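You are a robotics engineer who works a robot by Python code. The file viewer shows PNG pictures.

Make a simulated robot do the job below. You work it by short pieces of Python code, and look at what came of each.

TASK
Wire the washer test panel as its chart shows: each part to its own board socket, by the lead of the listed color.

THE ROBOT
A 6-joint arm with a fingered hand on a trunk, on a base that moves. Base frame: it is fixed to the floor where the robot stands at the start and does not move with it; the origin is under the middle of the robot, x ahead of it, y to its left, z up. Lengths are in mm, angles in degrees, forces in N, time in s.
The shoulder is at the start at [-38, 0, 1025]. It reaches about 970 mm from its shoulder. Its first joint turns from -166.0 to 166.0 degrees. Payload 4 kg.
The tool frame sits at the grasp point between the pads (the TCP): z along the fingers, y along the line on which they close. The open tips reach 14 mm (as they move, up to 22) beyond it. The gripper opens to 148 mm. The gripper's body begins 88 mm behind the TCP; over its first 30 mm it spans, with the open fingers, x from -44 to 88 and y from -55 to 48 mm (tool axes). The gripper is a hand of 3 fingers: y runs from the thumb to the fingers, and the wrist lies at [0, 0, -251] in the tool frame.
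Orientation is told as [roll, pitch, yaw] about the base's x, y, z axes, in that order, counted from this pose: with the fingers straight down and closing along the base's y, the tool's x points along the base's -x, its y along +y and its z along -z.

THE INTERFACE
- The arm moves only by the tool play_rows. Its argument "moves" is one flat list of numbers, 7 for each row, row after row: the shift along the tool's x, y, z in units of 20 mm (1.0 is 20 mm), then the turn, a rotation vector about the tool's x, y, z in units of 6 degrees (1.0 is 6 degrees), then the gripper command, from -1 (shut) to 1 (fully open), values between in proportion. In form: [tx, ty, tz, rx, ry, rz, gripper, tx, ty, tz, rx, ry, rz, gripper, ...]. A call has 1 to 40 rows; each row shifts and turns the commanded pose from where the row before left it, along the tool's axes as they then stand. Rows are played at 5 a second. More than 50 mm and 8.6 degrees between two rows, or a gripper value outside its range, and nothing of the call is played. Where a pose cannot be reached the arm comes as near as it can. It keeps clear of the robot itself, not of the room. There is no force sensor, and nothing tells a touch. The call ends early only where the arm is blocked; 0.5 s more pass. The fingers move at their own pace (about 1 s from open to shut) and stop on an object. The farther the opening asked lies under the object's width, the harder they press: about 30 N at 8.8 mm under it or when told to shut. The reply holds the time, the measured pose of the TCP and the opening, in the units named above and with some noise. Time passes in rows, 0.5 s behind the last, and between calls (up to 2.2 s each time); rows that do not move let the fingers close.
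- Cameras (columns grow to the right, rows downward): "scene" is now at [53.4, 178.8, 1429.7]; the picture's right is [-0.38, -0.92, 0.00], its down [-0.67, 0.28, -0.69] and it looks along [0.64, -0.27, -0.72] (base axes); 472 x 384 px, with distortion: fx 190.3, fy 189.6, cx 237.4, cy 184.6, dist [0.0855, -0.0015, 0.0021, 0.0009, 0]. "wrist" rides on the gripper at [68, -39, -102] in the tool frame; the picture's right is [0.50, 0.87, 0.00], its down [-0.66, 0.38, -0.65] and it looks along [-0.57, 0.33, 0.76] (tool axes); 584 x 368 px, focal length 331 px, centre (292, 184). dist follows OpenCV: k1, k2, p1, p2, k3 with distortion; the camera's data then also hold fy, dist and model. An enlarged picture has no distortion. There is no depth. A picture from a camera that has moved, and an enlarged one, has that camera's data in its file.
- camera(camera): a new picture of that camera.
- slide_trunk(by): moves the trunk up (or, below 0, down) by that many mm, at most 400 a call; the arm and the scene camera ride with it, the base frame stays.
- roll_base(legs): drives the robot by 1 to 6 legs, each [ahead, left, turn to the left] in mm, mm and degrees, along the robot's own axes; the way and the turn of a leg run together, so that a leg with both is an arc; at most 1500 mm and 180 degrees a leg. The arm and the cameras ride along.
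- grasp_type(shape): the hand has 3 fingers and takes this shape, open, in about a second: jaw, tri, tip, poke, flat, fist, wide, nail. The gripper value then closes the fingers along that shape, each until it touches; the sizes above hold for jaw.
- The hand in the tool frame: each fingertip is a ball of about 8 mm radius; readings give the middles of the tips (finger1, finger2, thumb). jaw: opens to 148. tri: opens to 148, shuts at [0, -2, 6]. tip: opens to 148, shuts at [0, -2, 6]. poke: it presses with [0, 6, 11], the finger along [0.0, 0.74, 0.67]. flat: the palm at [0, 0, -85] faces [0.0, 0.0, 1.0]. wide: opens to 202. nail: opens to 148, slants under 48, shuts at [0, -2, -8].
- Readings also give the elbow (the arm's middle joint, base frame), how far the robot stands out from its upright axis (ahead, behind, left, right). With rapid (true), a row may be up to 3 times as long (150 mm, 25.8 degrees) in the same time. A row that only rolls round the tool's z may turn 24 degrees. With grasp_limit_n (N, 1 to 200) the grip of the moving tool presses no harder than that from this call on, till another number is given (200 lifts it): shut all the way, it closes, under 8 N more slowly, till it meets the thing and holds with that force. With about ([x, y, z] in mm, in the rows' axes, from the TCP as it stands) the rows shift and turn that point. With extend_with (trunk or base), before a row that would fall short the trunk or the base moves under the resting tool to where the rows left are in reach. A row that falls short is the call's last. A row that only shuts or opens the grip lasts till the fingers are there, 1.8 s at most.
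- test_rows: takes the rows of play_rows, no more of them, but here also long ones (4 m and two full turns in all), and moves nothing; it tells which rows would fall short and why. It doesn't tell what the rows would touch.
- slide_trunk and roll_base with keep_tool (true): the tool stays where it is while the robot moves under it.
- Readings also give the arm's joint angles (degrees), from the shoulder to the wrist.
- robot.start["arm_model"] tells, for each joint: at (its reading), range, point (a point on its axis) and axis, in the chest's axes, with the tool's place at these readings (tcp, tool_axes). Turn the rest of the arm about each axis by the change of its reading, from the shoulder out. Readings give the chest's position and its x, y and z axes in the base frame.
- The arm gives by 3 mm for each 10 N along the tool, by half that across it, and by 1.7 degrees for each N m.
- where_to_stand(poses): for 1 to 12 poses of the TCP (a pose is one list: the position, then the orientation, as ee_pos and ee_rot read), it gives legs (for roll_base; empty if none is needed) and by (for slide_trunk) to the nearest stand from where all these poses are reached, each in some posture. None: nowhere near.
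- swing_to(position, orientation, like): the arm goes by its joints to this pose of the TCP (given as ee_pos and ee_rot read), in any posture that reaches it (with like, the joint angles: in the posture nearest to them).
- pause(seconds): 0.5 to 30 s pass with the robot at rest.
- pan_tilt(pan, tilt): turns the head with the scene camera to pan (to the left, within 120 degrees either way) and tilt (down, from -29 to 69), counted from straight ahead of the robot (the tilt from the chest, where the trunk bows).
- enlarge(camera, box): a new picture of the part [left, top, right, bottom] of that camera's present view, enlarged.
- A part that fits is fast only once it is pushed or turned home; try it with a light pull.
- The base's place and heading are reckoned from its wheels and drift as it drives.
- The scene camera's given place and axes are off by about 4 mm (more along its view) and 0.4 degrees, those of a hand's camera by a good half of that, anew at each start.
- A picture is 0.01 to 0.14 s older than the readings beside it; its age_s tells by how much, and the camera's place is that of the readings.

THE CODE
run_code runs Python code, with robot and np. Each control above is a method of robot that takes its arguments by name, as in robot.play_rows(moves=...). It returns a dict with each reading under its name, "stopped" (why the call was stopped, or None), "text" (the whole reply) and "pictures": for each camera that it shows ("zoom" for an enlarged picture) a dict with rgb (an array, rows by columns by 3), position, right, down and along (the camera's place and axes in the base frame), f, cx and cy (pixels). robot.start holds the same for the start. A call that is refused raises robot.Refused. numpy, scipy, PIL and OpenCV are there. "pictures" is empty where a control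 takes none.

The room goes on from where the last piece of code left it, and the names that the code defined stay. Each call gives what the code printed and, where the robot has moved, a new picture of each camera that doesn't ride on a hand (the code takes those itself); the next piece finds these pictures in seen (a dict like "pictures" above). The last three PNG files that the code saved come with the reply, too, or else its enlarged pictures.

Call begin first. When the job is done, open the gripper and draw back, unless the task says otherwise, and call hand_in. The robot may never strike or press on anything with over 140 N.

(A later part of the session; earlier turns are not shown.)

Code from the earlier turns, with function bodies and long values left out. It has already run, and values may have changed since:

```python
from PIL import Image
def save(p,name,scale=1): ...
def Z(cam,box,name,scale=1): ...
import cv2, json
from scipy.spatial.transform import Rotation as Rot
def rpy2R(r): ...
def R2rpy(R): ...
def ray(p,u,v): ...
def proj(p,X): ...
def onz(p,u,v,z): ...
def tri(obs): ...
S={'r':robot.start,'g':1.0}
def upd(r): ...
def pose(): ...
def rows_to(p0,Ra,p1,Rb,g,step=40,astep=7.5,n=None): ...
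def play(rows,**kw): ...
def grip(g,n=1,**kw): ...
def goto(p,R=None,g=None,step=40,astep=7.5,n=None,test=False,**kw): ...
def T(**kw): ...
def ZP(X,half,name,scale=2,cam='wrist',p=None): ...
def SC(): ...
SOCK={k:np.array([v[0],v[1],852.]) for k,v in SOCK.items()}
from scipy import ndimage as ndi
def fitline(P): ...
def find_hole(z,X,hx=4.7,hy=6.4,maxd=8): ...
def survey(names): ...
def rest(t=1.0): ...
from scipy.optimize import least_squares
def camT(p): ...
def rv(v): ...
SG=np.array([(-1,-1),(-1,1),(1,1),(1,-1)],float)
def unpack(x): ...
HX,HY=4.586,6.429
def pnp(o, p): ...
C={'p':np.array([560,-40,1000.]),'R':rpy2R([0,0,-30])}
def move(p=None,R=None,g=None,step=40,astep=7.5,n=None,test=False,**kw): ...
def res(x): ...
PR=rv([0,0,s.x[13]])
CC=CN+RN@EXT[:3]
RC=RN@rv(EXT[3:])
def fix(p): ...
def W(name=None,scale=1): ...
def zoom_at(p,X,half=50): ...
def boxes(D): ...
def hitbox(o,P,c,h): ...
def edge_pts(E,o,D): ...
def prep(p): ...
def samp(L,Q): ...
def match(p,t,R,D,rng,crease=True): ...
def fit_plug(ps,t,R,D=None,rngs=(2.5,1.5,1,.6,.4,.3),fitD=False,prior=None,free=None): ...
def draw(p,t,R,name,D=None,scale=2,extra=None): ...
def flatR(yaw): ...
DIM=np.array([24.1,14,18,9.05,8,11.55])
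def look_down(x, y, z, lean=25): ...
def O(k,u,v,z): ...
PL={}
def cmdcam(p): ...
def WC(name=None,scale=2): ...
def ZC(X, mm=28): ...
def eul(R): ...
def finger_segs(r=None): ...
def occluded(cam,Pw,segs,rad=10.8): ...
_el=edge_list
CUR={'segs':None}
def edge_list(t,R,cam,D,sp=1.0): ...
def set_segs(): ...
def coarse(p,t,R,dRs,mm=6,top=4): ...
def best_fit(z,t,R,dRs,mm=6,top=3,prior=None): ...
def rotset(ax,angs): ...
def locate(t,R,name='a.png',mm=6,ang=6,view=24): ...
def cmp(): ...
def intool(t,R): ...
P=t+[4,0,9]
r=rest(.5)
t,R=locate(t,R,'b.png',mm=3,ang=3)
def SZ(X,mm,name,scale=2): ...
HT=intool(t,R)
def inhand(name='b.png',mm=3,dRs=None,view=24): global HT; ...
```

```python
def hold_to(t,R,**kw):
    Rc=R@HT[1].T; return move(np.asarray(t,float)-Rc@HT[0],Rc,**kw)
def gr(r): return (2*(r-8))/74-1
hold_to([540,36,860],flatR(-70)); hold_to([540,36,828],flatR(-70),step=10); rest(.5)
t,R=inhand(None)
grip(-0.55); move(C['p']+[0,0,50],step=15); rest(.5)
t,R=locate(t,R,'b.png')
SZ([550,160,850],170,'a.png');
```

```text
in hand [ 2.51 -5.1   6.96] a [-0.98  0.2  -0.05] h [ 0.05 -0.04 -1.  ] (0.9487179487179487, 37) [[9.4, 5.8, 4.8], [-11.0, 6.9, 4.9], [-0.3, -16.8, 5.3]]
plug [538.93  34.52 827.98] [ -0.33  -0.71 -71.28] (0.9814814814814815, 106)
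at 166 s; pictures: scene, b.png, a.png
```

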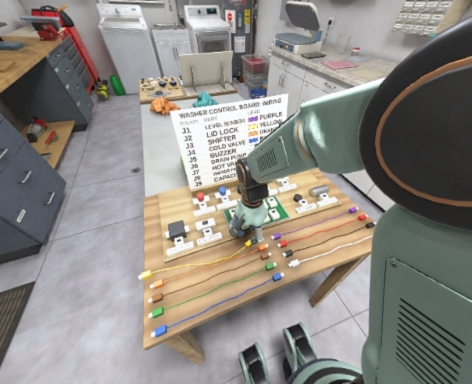

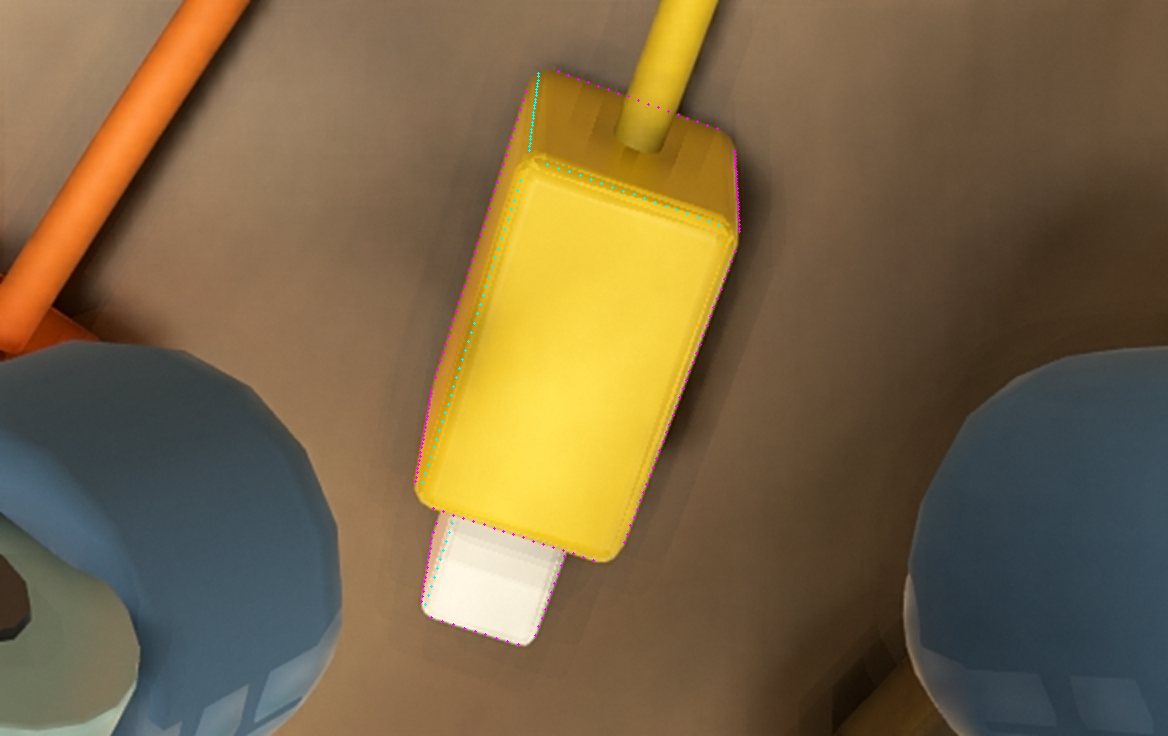

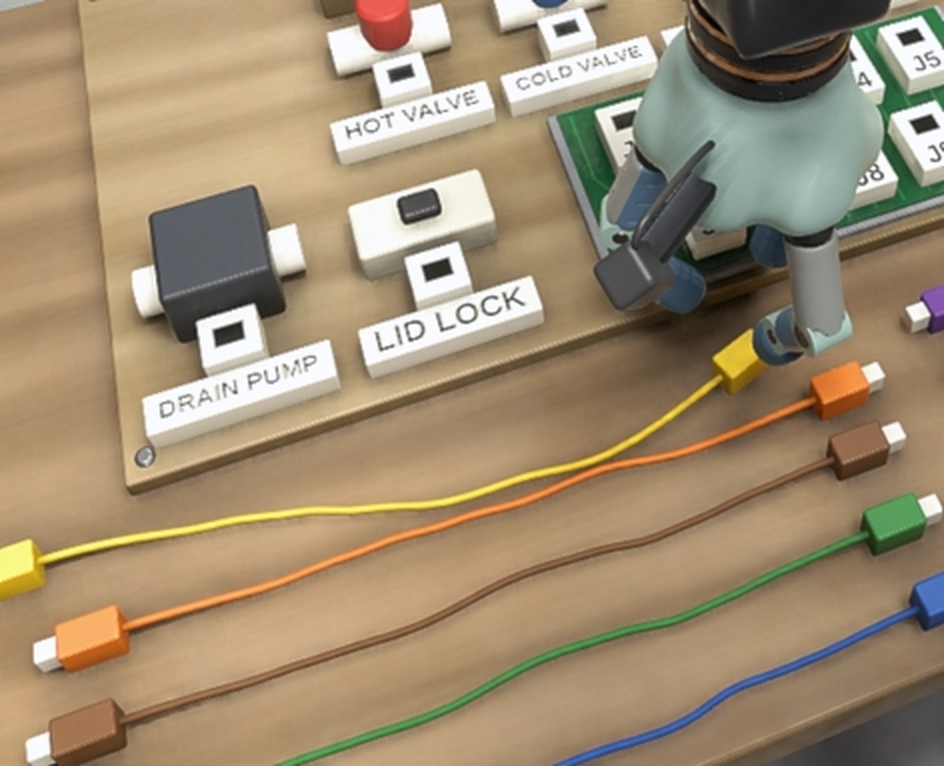

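```python
def pickR(R,beta=60,top='thumb'):
    a=R[:,0].copy(); a[2]=0; a/=np.linalg.norm(a); h=np.array([0,0,1.]); b=np.radians(beta)
    z=np.sin(b)*a-np.cos(b)*h; u=np.cos(b)*a+np.sin(b)*h; y=-u
    Rt=np.array([np.cross(y,z),y,z]).T
    if top=='f1': Rt=Rt@rv([0,0,np.radians(-120)])
    return Rt,a,u
def pickP(t,R,beta=60,af=-7,qh=7,top='thumb'):
    # qh: height of the fingertips' middle above the plug's middle
    Rt,a,u=pickR(R,beta,top)
    Q=t+a*(af+7.05*np.cos(np.radians(beta)))+[0,0,qh]
    return Q-5.5*Rt[:,2],Rt
P,Rt=pickP(t,R)
move(C['p']+[-20,20,60])
print(move(P+[0,0,60],Rt,test=True))
move(P+[0,0,60],Rt,g=gr(21)); move(P+[0,0,22],step=15); r=rest(.5); print(r['text'])
t,R=locate(t,R,'b.png')
WC('c.png')
SZ(t+[0,50,30],130,'a.png');
```

```text
every row is in reach
fingertips at the last pose, as now bent (base frame): [[516.0, 38.0, 885.0], [557.0, 52.0, 884.0], [542.0, 27.0, 917.0]]
time_s: 171.8
ee_pos: [536.5, 45.9, 861.5]
ee_rot: [-59.9, -0.3, 18.4]
gripper_width: 24.5
shape: jaw
fingertips: [[18.7, 10.2, 6.1], [-18.3, 11.5, 5.8], [0.2, -20.3, 5.9]]
joint angles: [-38.5, 28.3, 0.0, 124.6, -65.3, 73.1, -15.7]
elbow: [372.3, 129.1, 1301.4]
trunk travel left (down, up): [-175.0, 142.0]
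robot x, y, heading: [196.8, 0.4, -0.0]
stands out: [387.0, 313.0, 356.0, 260.0]
chest position: [125.3, 0.7, 1030.6]
chest axes: [[0.9823, -0.0015, -0.1875], [0.0016, 1.0, 0.0], [0.1875, -0.0003, 0.9823]]
head pan, tilt: [-20.0, 45.1]
plug [539.04  34.91 827.14] [ -0.77   0.17 -70.81] (0.9636363636363636, 53)
at 172 s; pictures: scene, b.png, c.png, a.png
```

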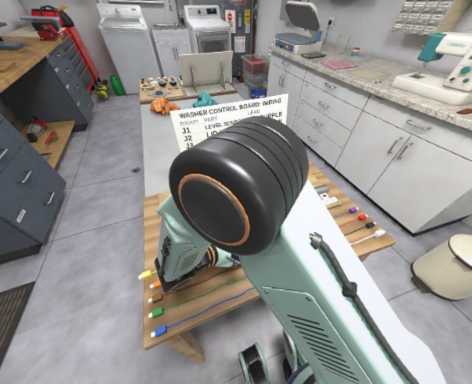

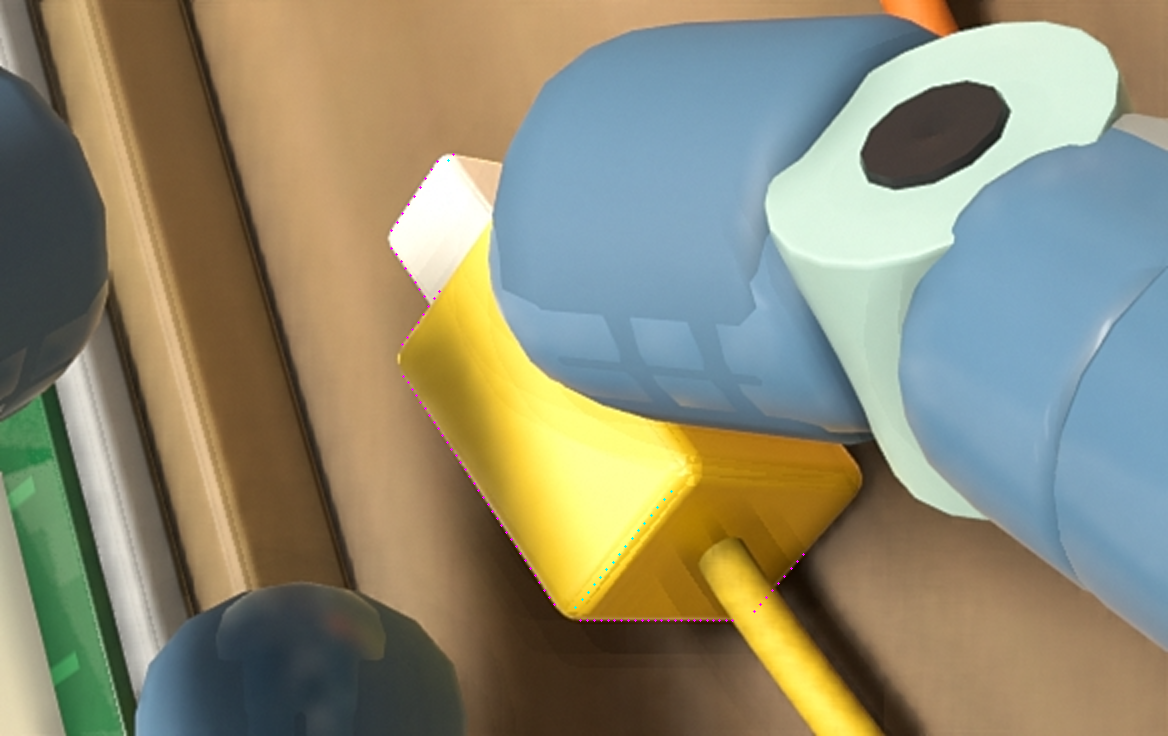

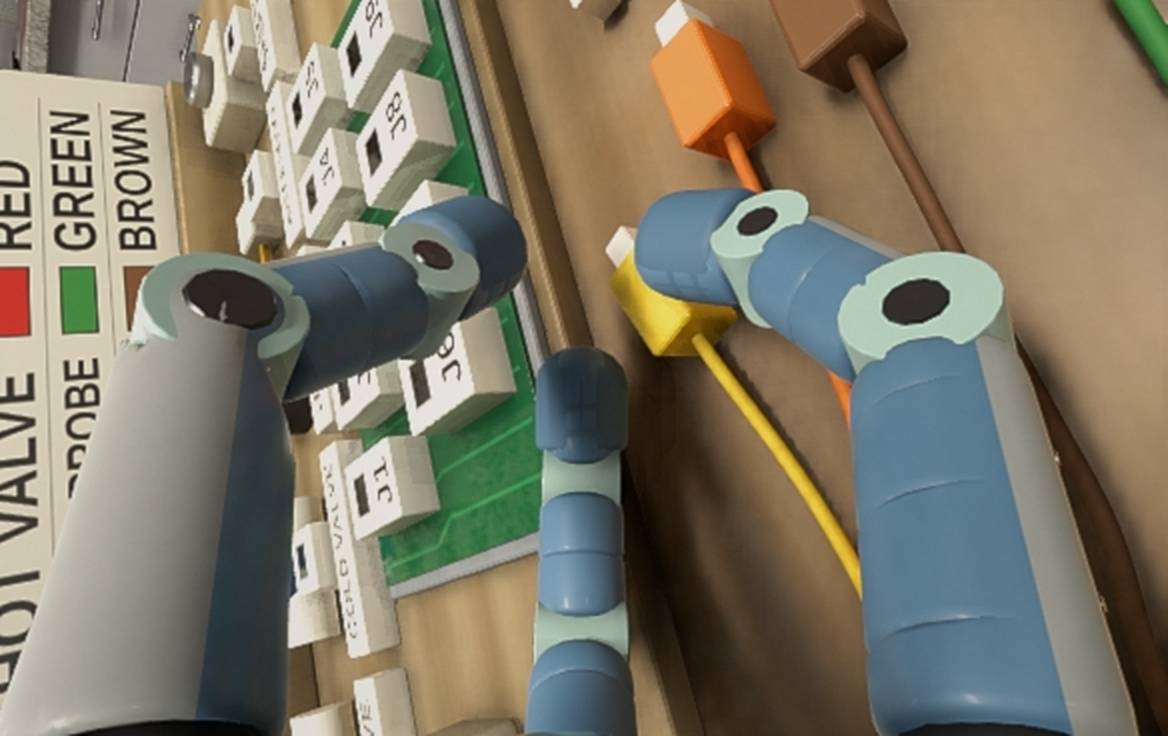

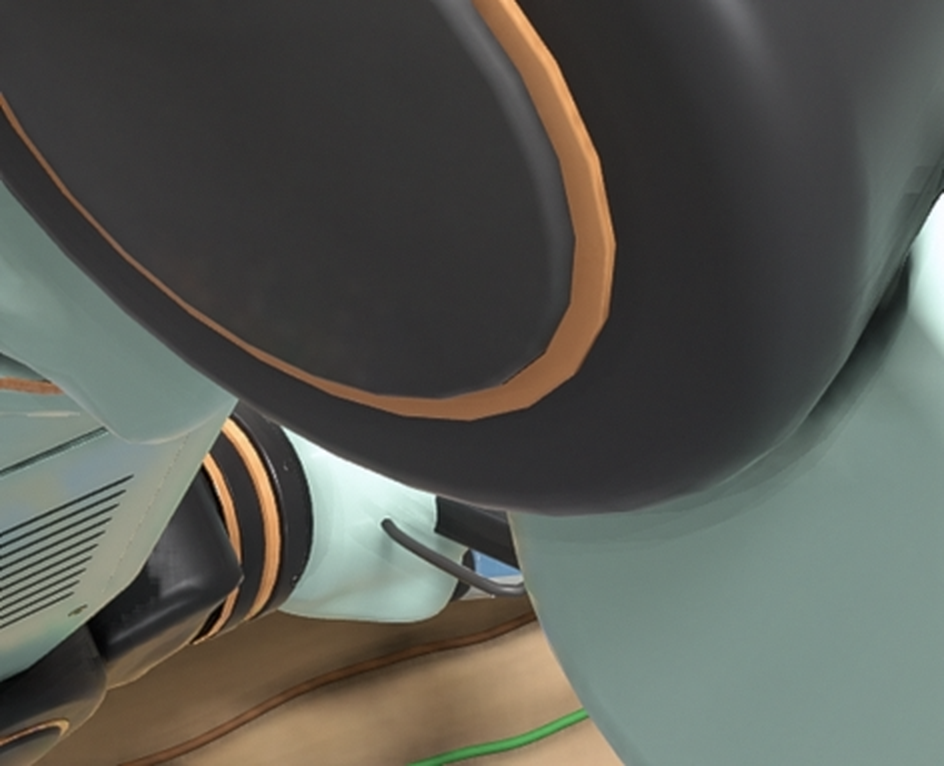

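```python
P,Rt=pickP(t,R)
move(P+[0,0,4],Rt,step=8); r=rest(.5); print(r['fingertips'])
t,R=locate(t,R,'a.png',mm=3,ang=3)
P,Rt=pickP(t,R); print(P-C['p'])
move(P,Rt); r=rest(.5); print(r['fingertips'])
t,R=locate(t,R,'a.png',mm=3,ang=3); HT=intool(t,R); print(HT[0])
r=grip(-1,grasp_limit_n=10); r=rest(.5); print(r['gripper_width'])
inhand('b.png',dRs=rotset(R[:,1],[-10,-5,0,5,10]))
WC('c.png');
```

```text
[[18.3, 9.7, 6.3], [-18.3, 11.5, 5.8], [0.2, -20.3, 5.9]]
plug [539.43  35.15 826.24] [ -0.25  -0.42 -71.16] (0.9759036144578314, 81)
[ 0.44  0.26 -4.9 ]
[[18.3, 9.4, 5.1], [-17.8, 8.9, 4.4], [0.2, -20.3, 5.9]]
plug [539.11  35.45 824.88] [ -0.19  -0.33 -71.54] (0.974025974025974, 75)
[ 0.2   5.7  12.36]
5.7
in hand [-0.23  5.04 11.98] a [ 0.01 -0.51  0.86] h [ 0.   -0.86 -0.51] (0.9310344827586207, 27) [[13.0, 6.1, 6.5], [-12.0, 5.0, 5.3], [-0.4, -8.7, 6.0]]
at 176 s; pictures: scene, a.png, b.png, c.png
```

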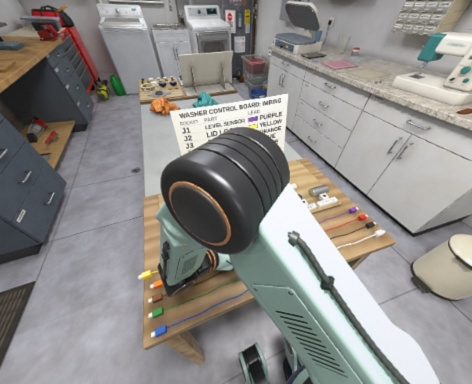

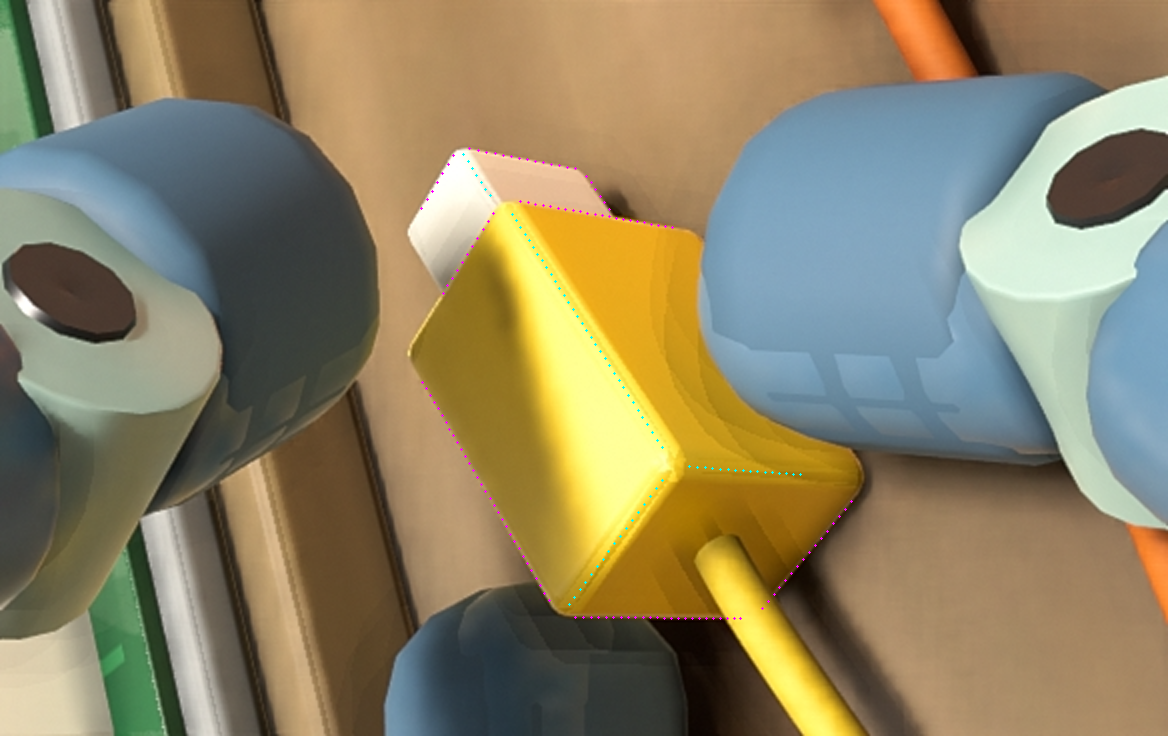

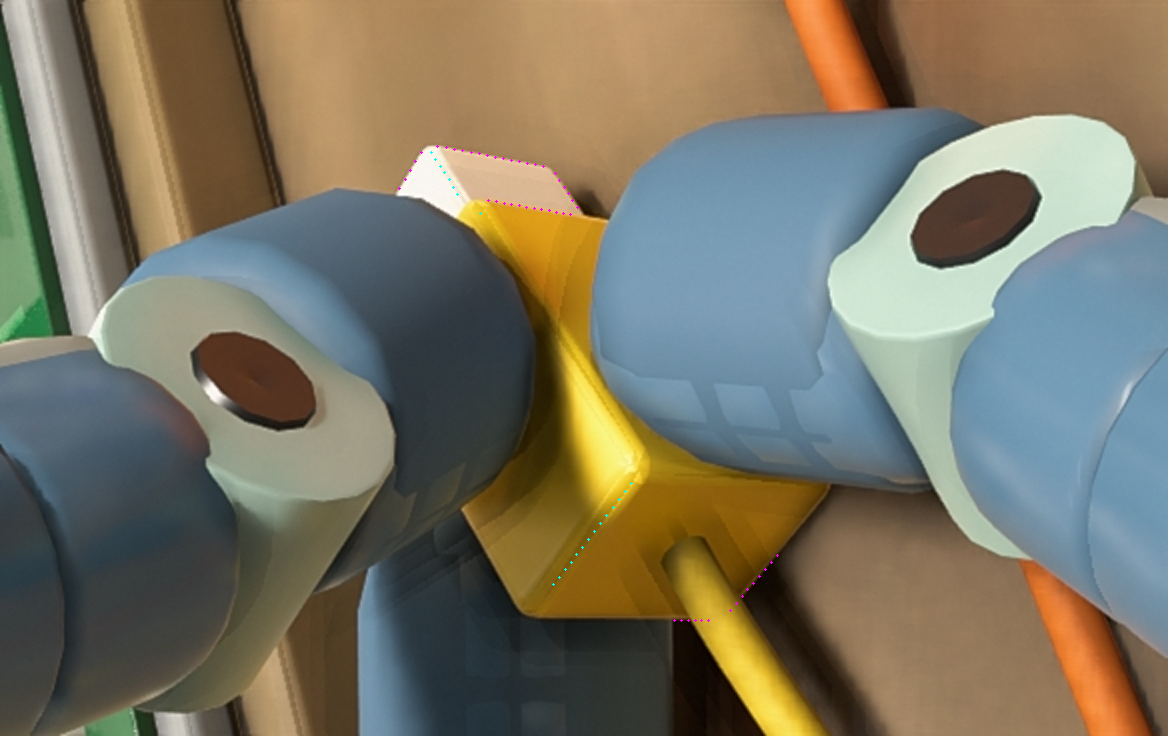

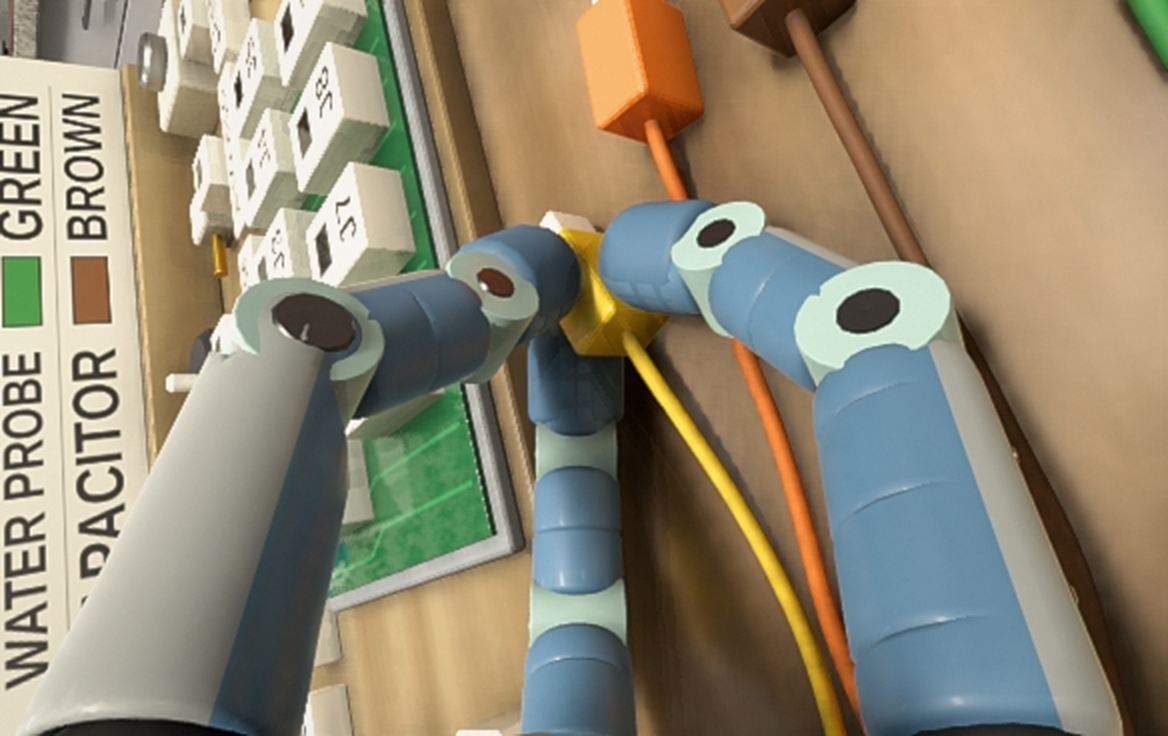

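```python
move(C['p']+[0,-5,16],step=8); rest(.5)
t,R=inhand('a.png',dRs=rotset(R[:,1],[-10,-5,0,5,10]))
move(C['p']+[0,-20,30],step=15)
r=grip(-1,3,grasp_limit_n=20); rest(.5)
t,R=inhand('b.png',dRs=rotset(R[:,1],[-10,-5,0,5,10]))
rest(3)
t,R=inhand('c.png',dRs=rotset(R[:,1],[-10,-5,0,5,10]))
```

```text
in hand [-0.36  9.35 11.65] a [ 0.01 -0.45  0.89] h [ 0.01 -0.89 -0.45] (0.92, 23) [[13.4, 4.5, 6.0], [-11.9, 2.6, 5.9], [-0.5, -4.2, 3.9]]
in hand [-0.03  9.1  10.94] a [-0.01 -0.44  0.9 ] h [ 0.02 -0.9  -0.44] (0.8571428571428571, 18) [[12.1, 3.8, 5.1], [-11.0, 2.5, 5.0], [0.2, -3.8, 3.3]]
in hand [-0.43  9.35 11.47] a [-0.   -0.45  0.89] h [ 0.03 -0.89 -0.45] (0.8, 16) [[11.9, 3.3, 5.6], [-11.0, 2.5, 5.0], [0.2, -3.8, 3.3]]
at 183 s; pictures: scene, a.png, b.png, c.png
```

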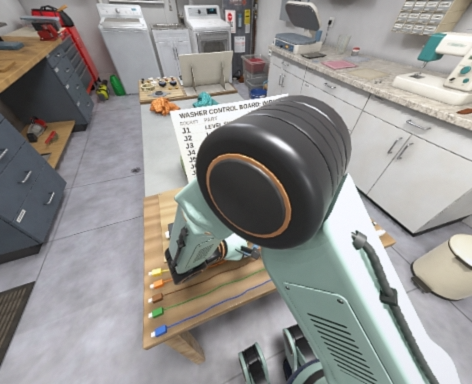

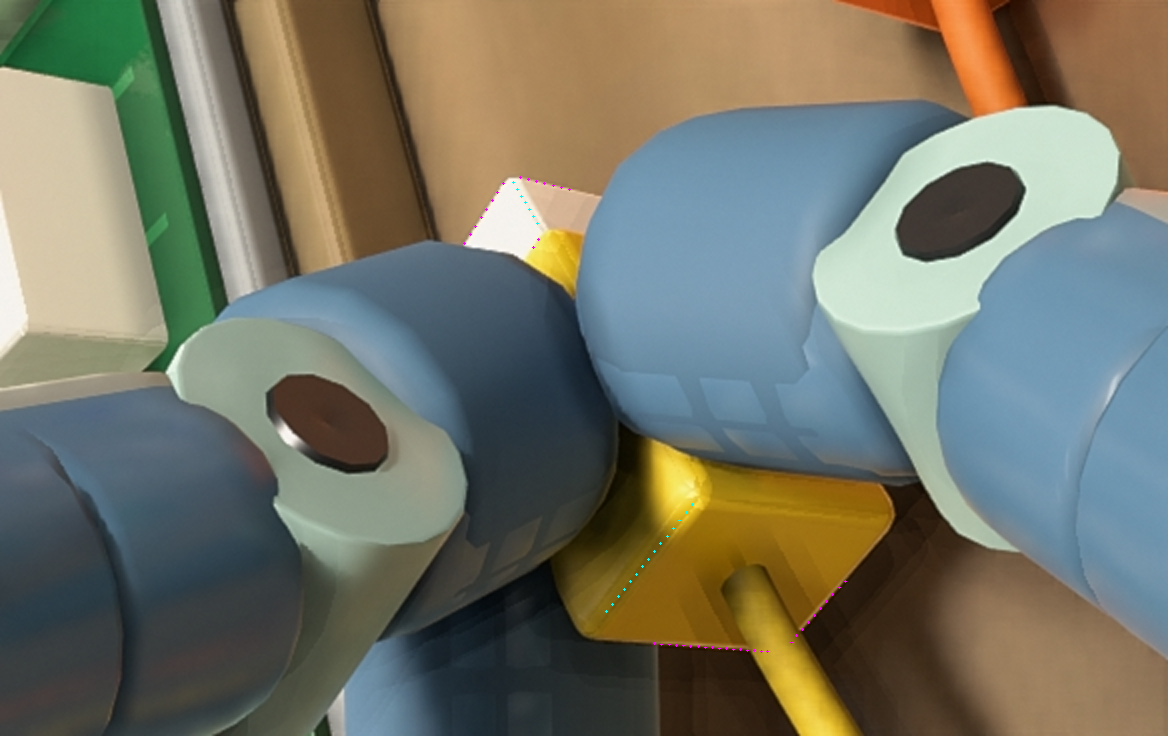

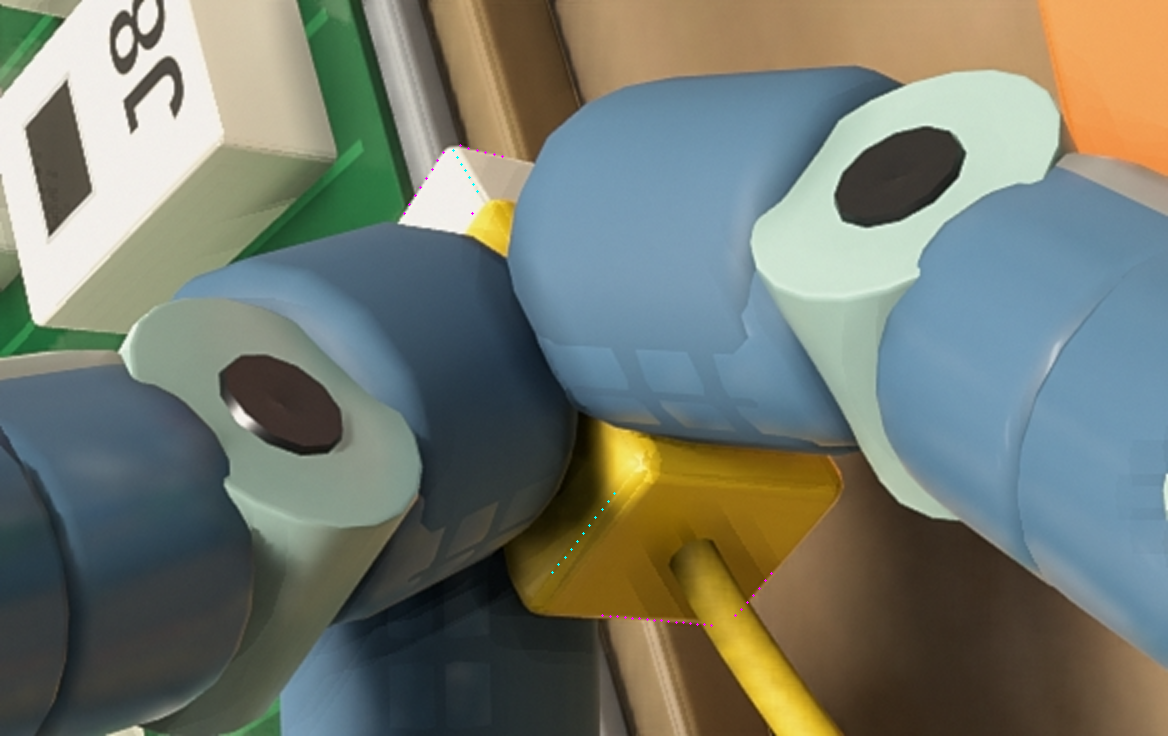

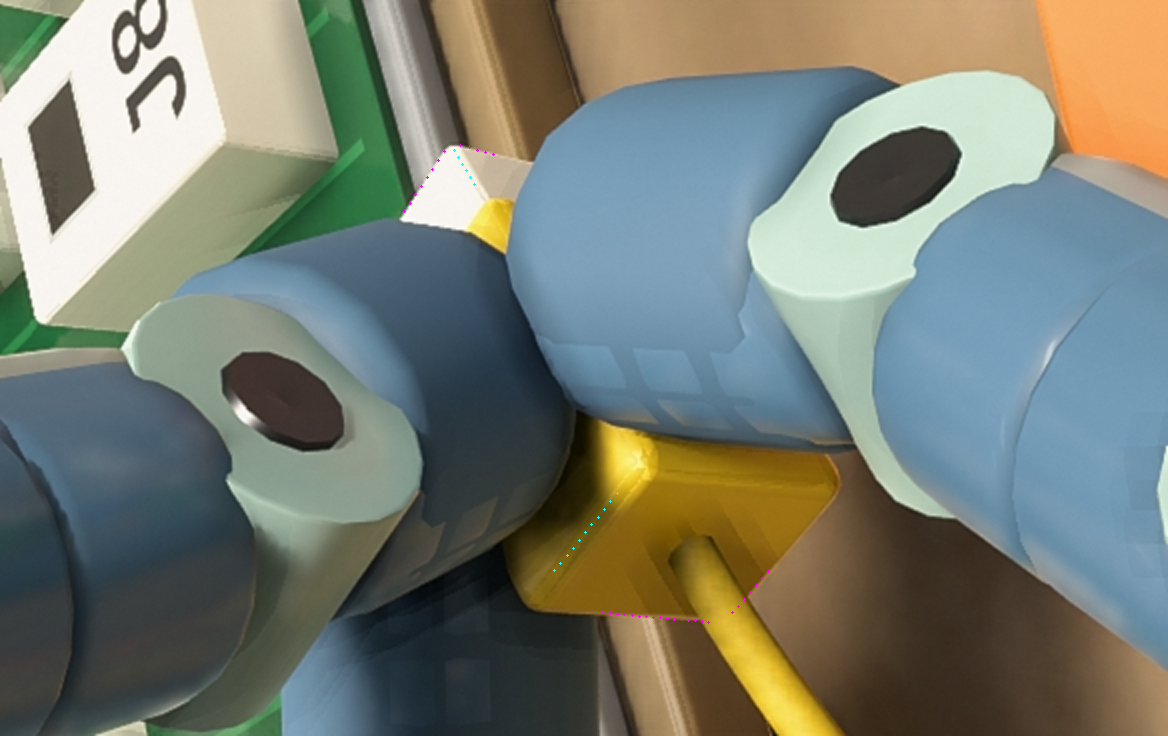

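```python
def fing_in_plug():
    return ((np.array(S['r']['fingertips'])-HT[0])@HT[1]).round(1).tolist()
print(fing_in_plug())
hold_to([539,33,838],flatR(-71)); hold_to([539,33,827.3],flatR(-71),step=5); rest(.5)
t,R=inhand(None)
grip(gr(21)); move(C['p']+[0,0,60],step=15)
r=upd(robot.grasp_type(shape='tri')); S['g']=1; grip(gr(20))
t=np.array([t[0],t[1],827.]); R=flatR(-71)
P,Rt=pickP(t,R); move(P+[0,0,6],Rt,step=15); r=rest(.5)
t,R=locate(t,R,'a.png',mm=4,ang=6)
P,Rt=pickP(t,R,qh=6.5); move(P,Rt); r=rest(.5); print(r['fingertips'])
t,R=locate(t,R,'a.png',mm=3,ang=3); HT=intool(t,R); print(HT[0],fing_in_plug())
r=grip(-0.9,grasp_limit_n=200); r=rest(.5); print(r['gripper_width'])
inhand('b.png',dRs=rotset(R[:,1],[-10,-5,0,5,10])); print(fing_in_plug())
move(C['p']+[0,-5,16],step=8); r=rest(.5); print(r['gripper_width'])
t,R=inhand('c.png',dRs=rotset(R[:,1],[-10,-5,0,5,10]),mm=5); print(fing_in_plug())
```

```text
[[-2.6, -12.1, 8.4], [-2.7, 10.8, 8.7], [-1.4, -0.2, 15.4]]
in hand [-0.51  9.58 11.42] a [ 0.01 -0.47  0.89] h [ 0.03 -0.88 -0.47] (0.9047619047619048, 19) [[11.8, 3.8, 5.1], [-11.0, 2.5, 5.0], [0.2, -3.8, 3.3]]
plug [538.84  33.89 828.69] [ -0.12  -0.54 -71.76] (0.96, 72)
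[[17.2, 7.9, 4.9], [-17.0, 9.0, 6.1], [0.4, -20.5, 5.8]]
plug [538.84  33.76 826.76] [ -0.    -0.73 -71.94] (0.9726027397260274, 71)
[ 0.04  5.5  12.83] [[-8.0, -17.2, 2.0], [-7.6, 17.0, 0.4], [7.2, -0.3, 25.9]]
10.2
in hand [-0.46  4.01 12.52] a [ 0.03 -0.47  0.88] h [-0.   -0.88 -0.47] (0.9655172413793104, 28) [[13.4, 4.6, 4.8], [-11.5, 5.4, 5.7], [0.3, -8.7, 3.7]]
[[-6.7, -14.1, 3.1], [-7.0, 10.8, 2.0], [-1.8, -0.8, 15.4]]
9.0
in hand [-0.59  4.25 13.04] a [ 0.04 -0.44  0.9 ] h [ 0.01 -0.9  -0.44] (0.896551724137931, 26) [[13.1, 5.1, 6.0], [-13.8, 5.2, 6.1], [-0.3, -10.1, 4.6]]
[[-6.2, -13.9, 2.4], [-7.1, 13.0, 2.1], [-1.3, -0.2, 16.6]]
at 198 s; pictures: scene, a.png, b.png, c.png
```

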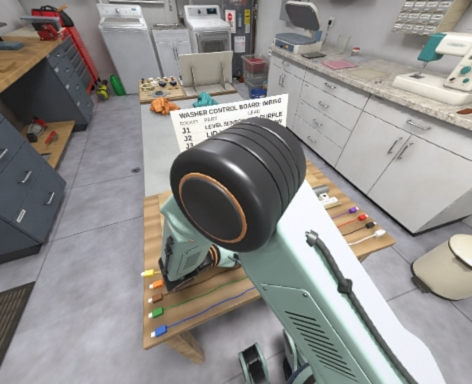

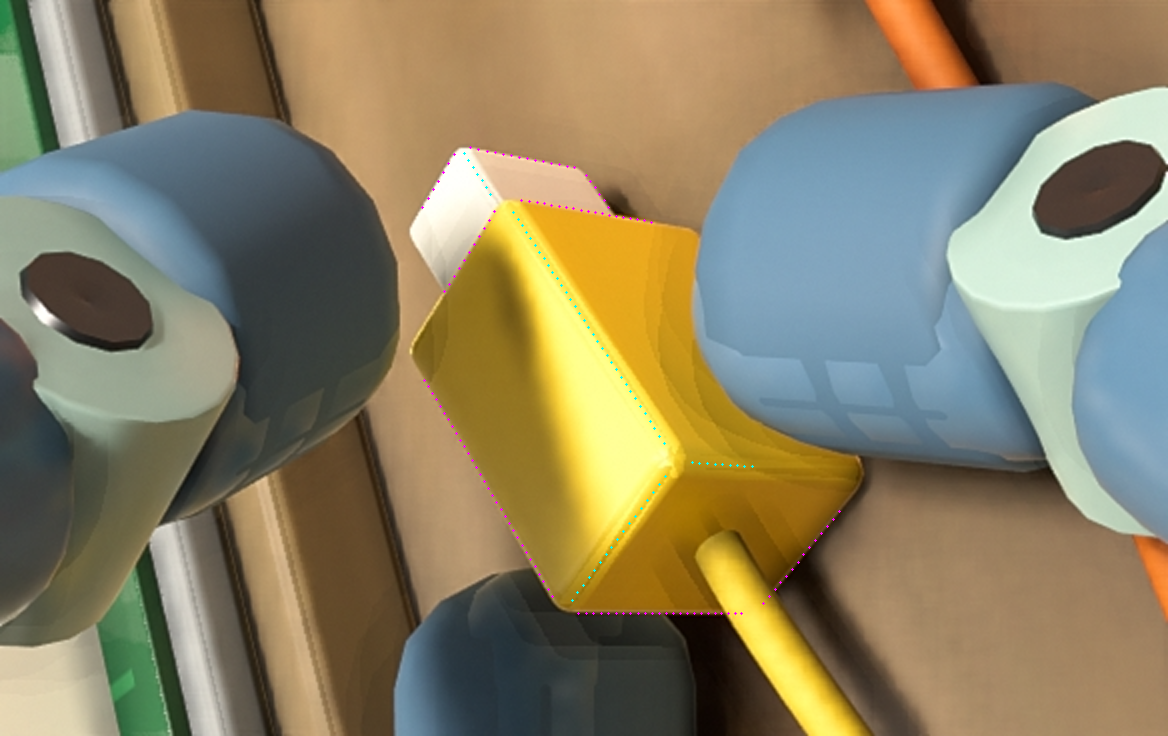

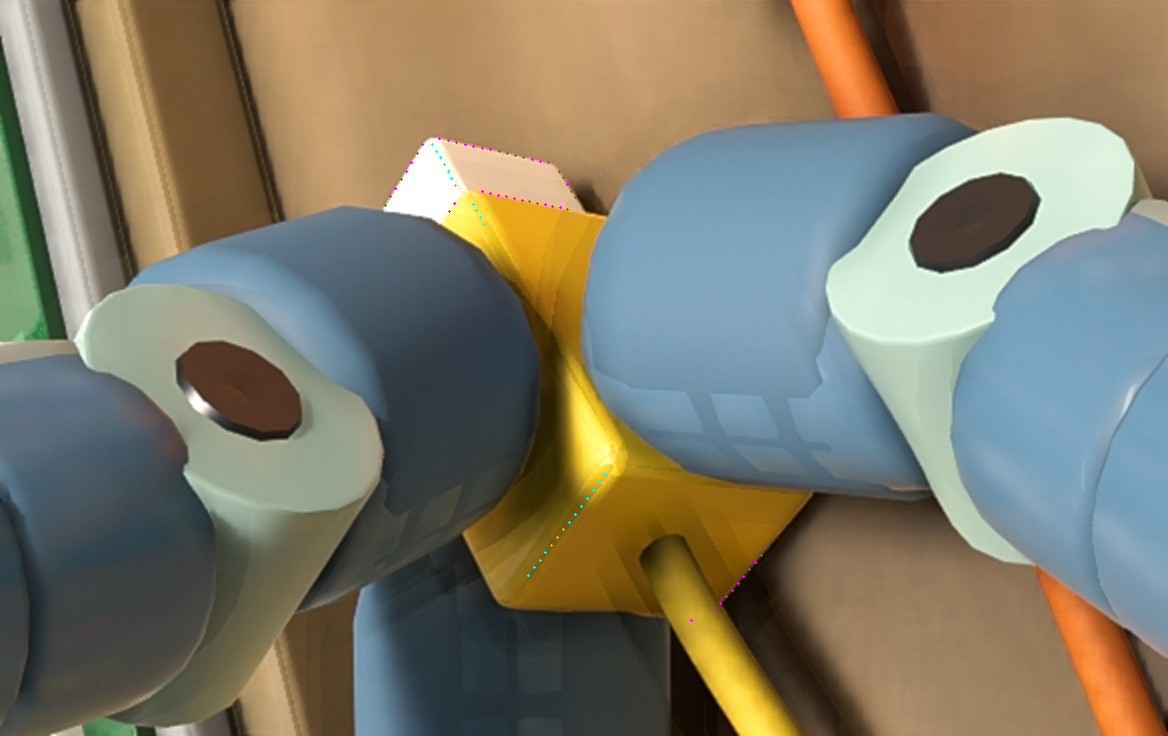

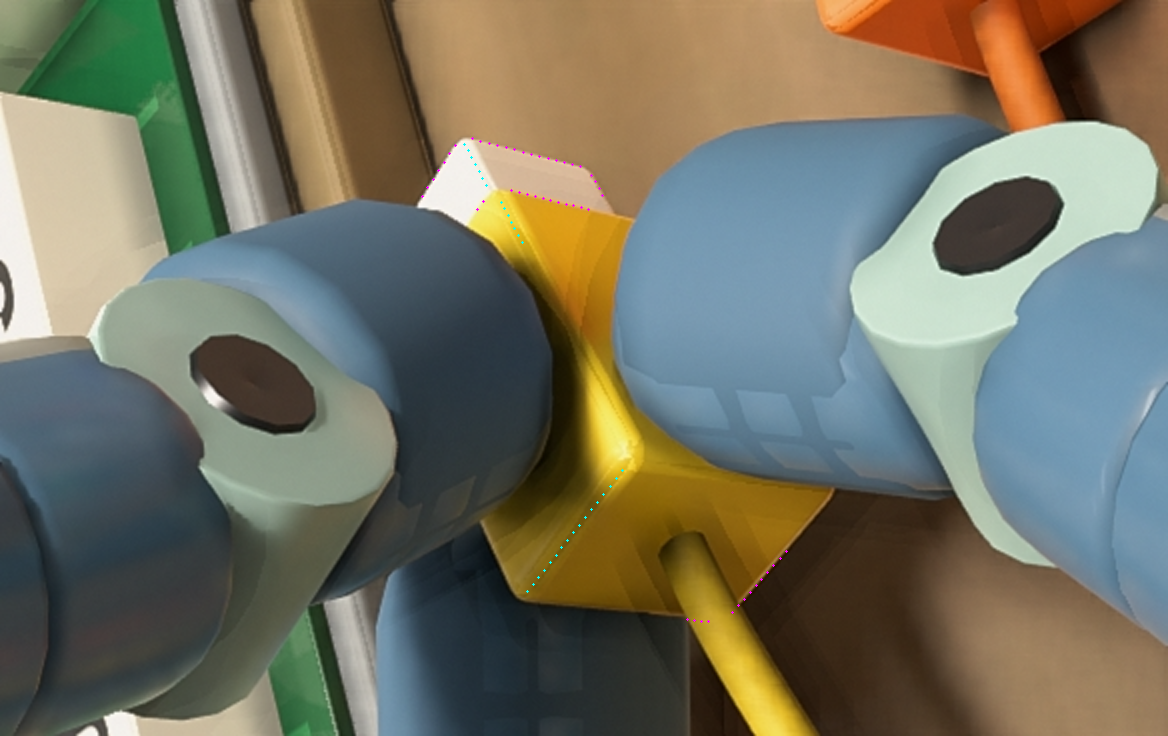

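```python
occluded.__defaults__=(9.2,)
def insR(side):  # side: y sign of the top finger
    a=np.array([0,0,-1.]); h=np.array([0,float(side),0]); return PR@np.array([a,np.cross(h,a),h]).T
TIPL=DIM[0]/2+DIM[3]
hold_to([530,-20,880],flatR(-85)); hold_to([525,-85,885],flatR(-90),step=20); rest(.5)
print(hold_to([560,-50,905],insR(-1),test=True))
hold_to([560,-50,905],insR(-1))
hold_to(SOCK['J2']+[0,0,TIPL+25],insR(-1),step=20); hold_to(SOCK['J2']+[0,0,TIPL+6],insR(-1),step=10); rest(.5)
t,R=inhand('b.png',dRs=[np.eye(3)]+rotset(insR(-1)[:,1],[-5,5])); print(fing_in_plug())
WC('c.png')
SZ([600,130,860],170,'a.png');
```

```text
every row is in reach
fingertips at the last pose, as now bent (base frame): [[547.0, -51.0, 911.0], [572.0, -51.0, 912.0], [560.0, -64.0, 906.0]]
in hand [-0.93  5.76 14.23] a [ 0.03 -0.38  0.92] h [ 0.01 -0.92 -0.38] (0.8648648648648649, 32) [[12.6, 6.2, 6.5], [-11.7, 5.9, 6.4], [0.6, -8.3, 5.1]]
[[-6.9, -13.7, 2.6], [-7.6, 10.6, 2.8], [-3.0, -1.5, 16.5]]
at 208 s; pictures: scene, b.png, c.png, a.png
```

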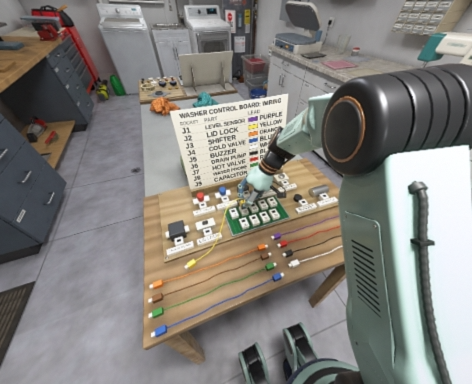

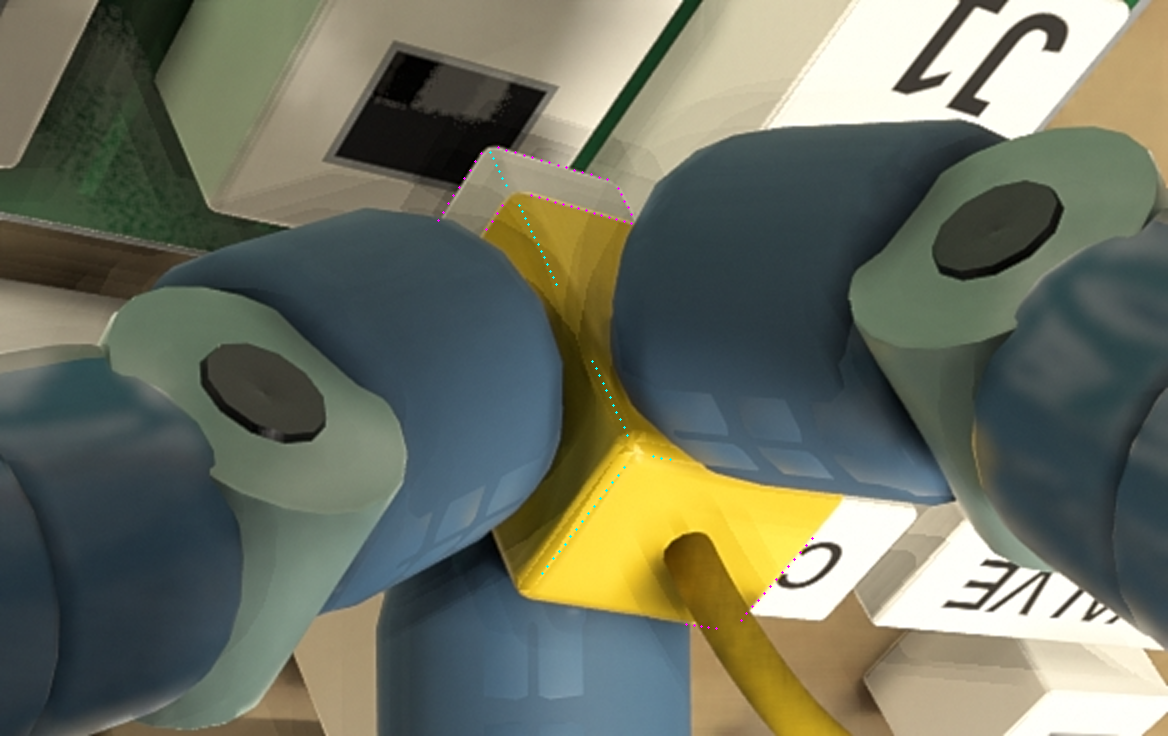

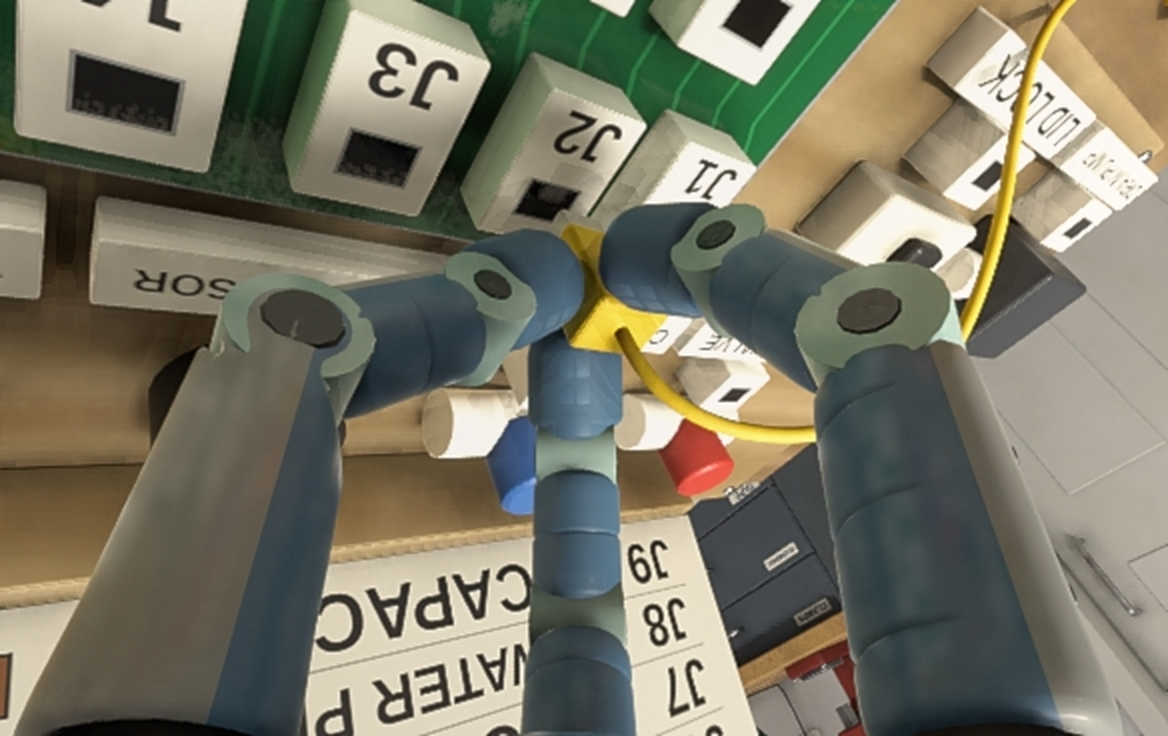

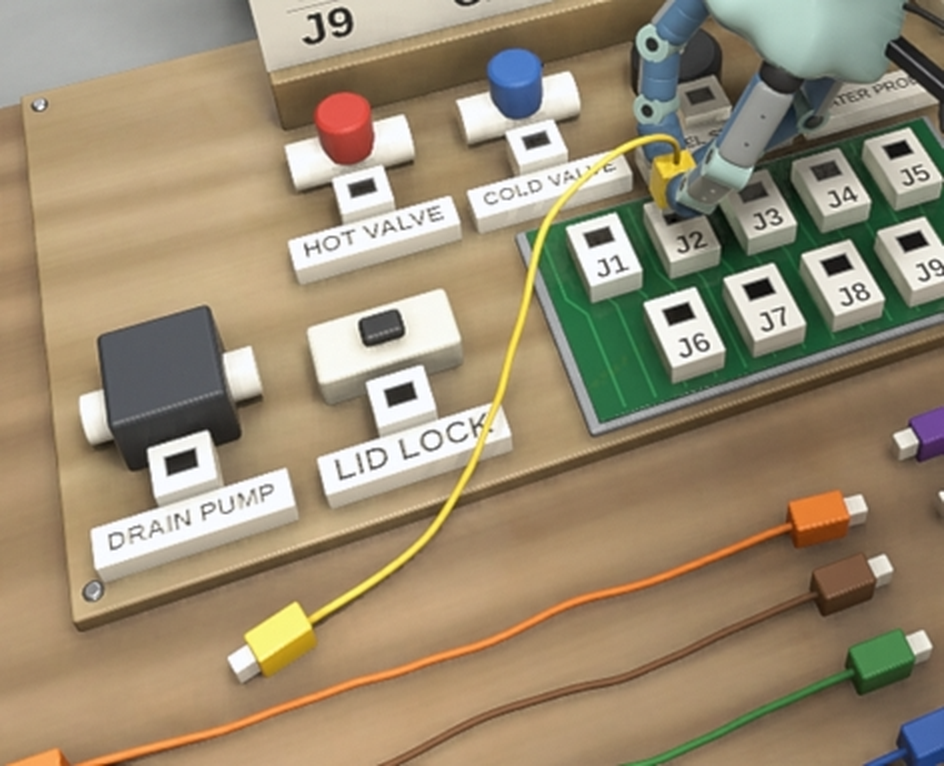

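```python
def occluded(cam,Pw,segs,rad=9.8):
    d=Pw-cam; L=np.linalg.norm(d,axis=1); d=d/L[:,None]; oc=np.zeros(len(Pw),bool)
    for F in segs:
        Q=np.concatenate([np.linspace(F[i],F[i+1],n) for i,n in zip(range(3),(7,8,8))])-cam
        s=d@Q.T; e2=(Q**2).sum(1)[None]-s**2
        oc|=((e2<rad**2)&(s<L[:,None]+1)).any(1)
    return oc
def hole_edges(z,X,Rp,rng):
    # sub-pixel points on the dark hole's rim, for the rim predicted at X
    im=cv2.GaussianBlur(z['rgb'].astype(np.float32).mean(2),(0,0),.6); cam=z['position']
    Cn=np.c_[SG*[HX,HY],np.zeros(4)]; P=[];Tn=[]
    for i in range(4):
        a,b=Cn[i],Cn[(i+1)%4]
        for f in np.linspace(.1,.9,14): P.append(a+f*(b-a)); Tn.append((b-a)/np.linalg.norm(b-a))
    P=np.array(P);Tn=np.array(Tn); Pw=X+P@Rp.T
    uv=proj(z,Pw); tt=proj(z,Pw+Tn@Rp.T*.1)-uv; tt/=np.linalg.norm(tt,axis=1)[:,None]; nn=np.c_[-tt[:,1],tt[:,0]]
    nn*=np.sign(((uv-uv.mean(0))*nn).sum(1))[:,None]
    ppm=z['f']/((X-cam)@z['along']); s=np.arange(-rng*ppm-3,rng*ppm+3,.25)
    V=samp(im,uv[:,None]+s[None,:,None]*nn[:,None]); k=int(.9*ppm/.25)
    Vo=samp(im,uv[:,None]+(s+1.1*ppm)[None,:,None]*nn[:,None])
    G=np.zeros_like(V); G[:,6:-6]=V[:,12:]-V[:,:-12]
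    Vi=samp(im,uv[:,None]+(s-2.5)[None,:,None]*nn[:,None])
    sc=G*(Vi<0.42*Vo)*(Vo>90); j=sc.argmax(1); I=np.arange(len(P)); ok=sc[I,j]>18
    ok&=(uv[:,0]>4)&(uv[:,0]<580)&(uv[:,1]>4)&(uv[:,1]<364)
    if CUR['segs'] is not None: ok&=~occluded(cam,Pw,CUR['segs'],11)
    if CUR.get('plug') is not None:
        t,R=CUR['plug']
        for c,h,r in boxes(DIM): ok&=~hitbox(R.T@(cam-t),(Pw-t)@R,c,h+.6)
    return P[ok],(uv+s[j][:,None]*nn)[ok],nn[ok],ppm
def panel_fix(keys,off=None,name=None,ref=None,rot=True):
    # offset (and small turn) of the panel in the commanded frame, from the holes in view
    set_segs(); p=cmdcam({'f':331.4,'cx':292.,'cy':184.}); zs={}
    off=np.zeros(3) if off is None else np.array(off,float); ref=SOCK[ref or keys[0]]
    for k in keys:
        X=SOCK[k]+off
        if (X-p['position'])@p['along']<40: continue
        u,v=proj(p,X)
        if 12<u<572 and 12<v<356 and not occluded(p['position'],X[None],CUR['segs'],7)[0]: zs[k]=ZC(X,14)
    x=np.r_[off,0,0,0]
    def place(x,k): return ref+x[:3]+rv(x[3:]/100)@(SOCK[k]-ref),rv(x[3:]/100)@PR
    for rng in (4,3,1.5,.8,.4):
        M={k:hole_edges(z,*place(x,k),rng) for k,z in zs.items()}; M={k:m for k,m in M.items() if len(m[0])>=12}
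        def errs(x):
            o=[]
            for k,(P,q,nn,ppm) in M.items():
                X,Rp=place(x,k); o.append(((proj(zs[k],X+P@Rp.T)-q)*nn).sum(1)/ppm)
            return o
        sg=max(.06,rng/6)
        def f(x):
            e=np.concatenate(errs(x)+[np.zeros(1)]); return np.r_[.5*np.sign(e)*np.sqrt(np.log1p((e/sg)**2)+1e-12),(x[:3]-off)/2,x[3:]/(.3 if rot else .03)]
        x=least_squares(f,x+1e-4).x
    print('panel',x[:3],np.degrees(x[3:]/100),{k:(int((np.abs(e)<.12).sum())) for k,e in zip(M,errs(x))})
    if name and zs:
        ims=[]
        for k,z in zs.items():
            im=z['rgb'].copy(); X,Rp=place(x,k)
            cv2.polylines(im,[(proj(z,X+np.c_[SG*[HX,HY],np.zeros(4)]@Rp.T)*16-8).astype(np.int32)],True,(255,0,255),1,cv2.LINE_AA,4); ims.append(im)
        if len(ims)%2: ims.append(ims[0]*0)
        Image.fromarray(np.vstack([np.hstack(ims[i:i+2]) for i in range(0,len(ims),2)])).save(name)
    return x[:3]
t,R=inhand('b.png',mm=1.5); CUR['plug']=(t,R)
off=panel_fix(['J2','J3','J4','J6','J7'],name='a.png')
print('tip rel hole',t+R[:,0]*TIPL-SOCK['J2']-off,'tilt',np.degrees(Rot.from_matrix(R@insR(-1).T).as_rotvec()))
```

```text
in hand [-0.88  5.74 14.33] a [ 0.03 -0.38  0.93] h [ 0.   -0.93 -0.38] (0.875, 35) [[12.6, 6.2, 6.5], [-11.7, 5.9, 6.4], [0.6, -8.3, 5.1]]
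panel [-0.49 -2.13 -0.08] [-0.35 -0.1   0.11] {'J2': 38, 'J3': 54, 'J4': 56}
tip rel hole [0.98 5.44 5.64] tilt [ 3.84 -0.57  0.51]
at 208 s; pictures: b.png, a.png
```

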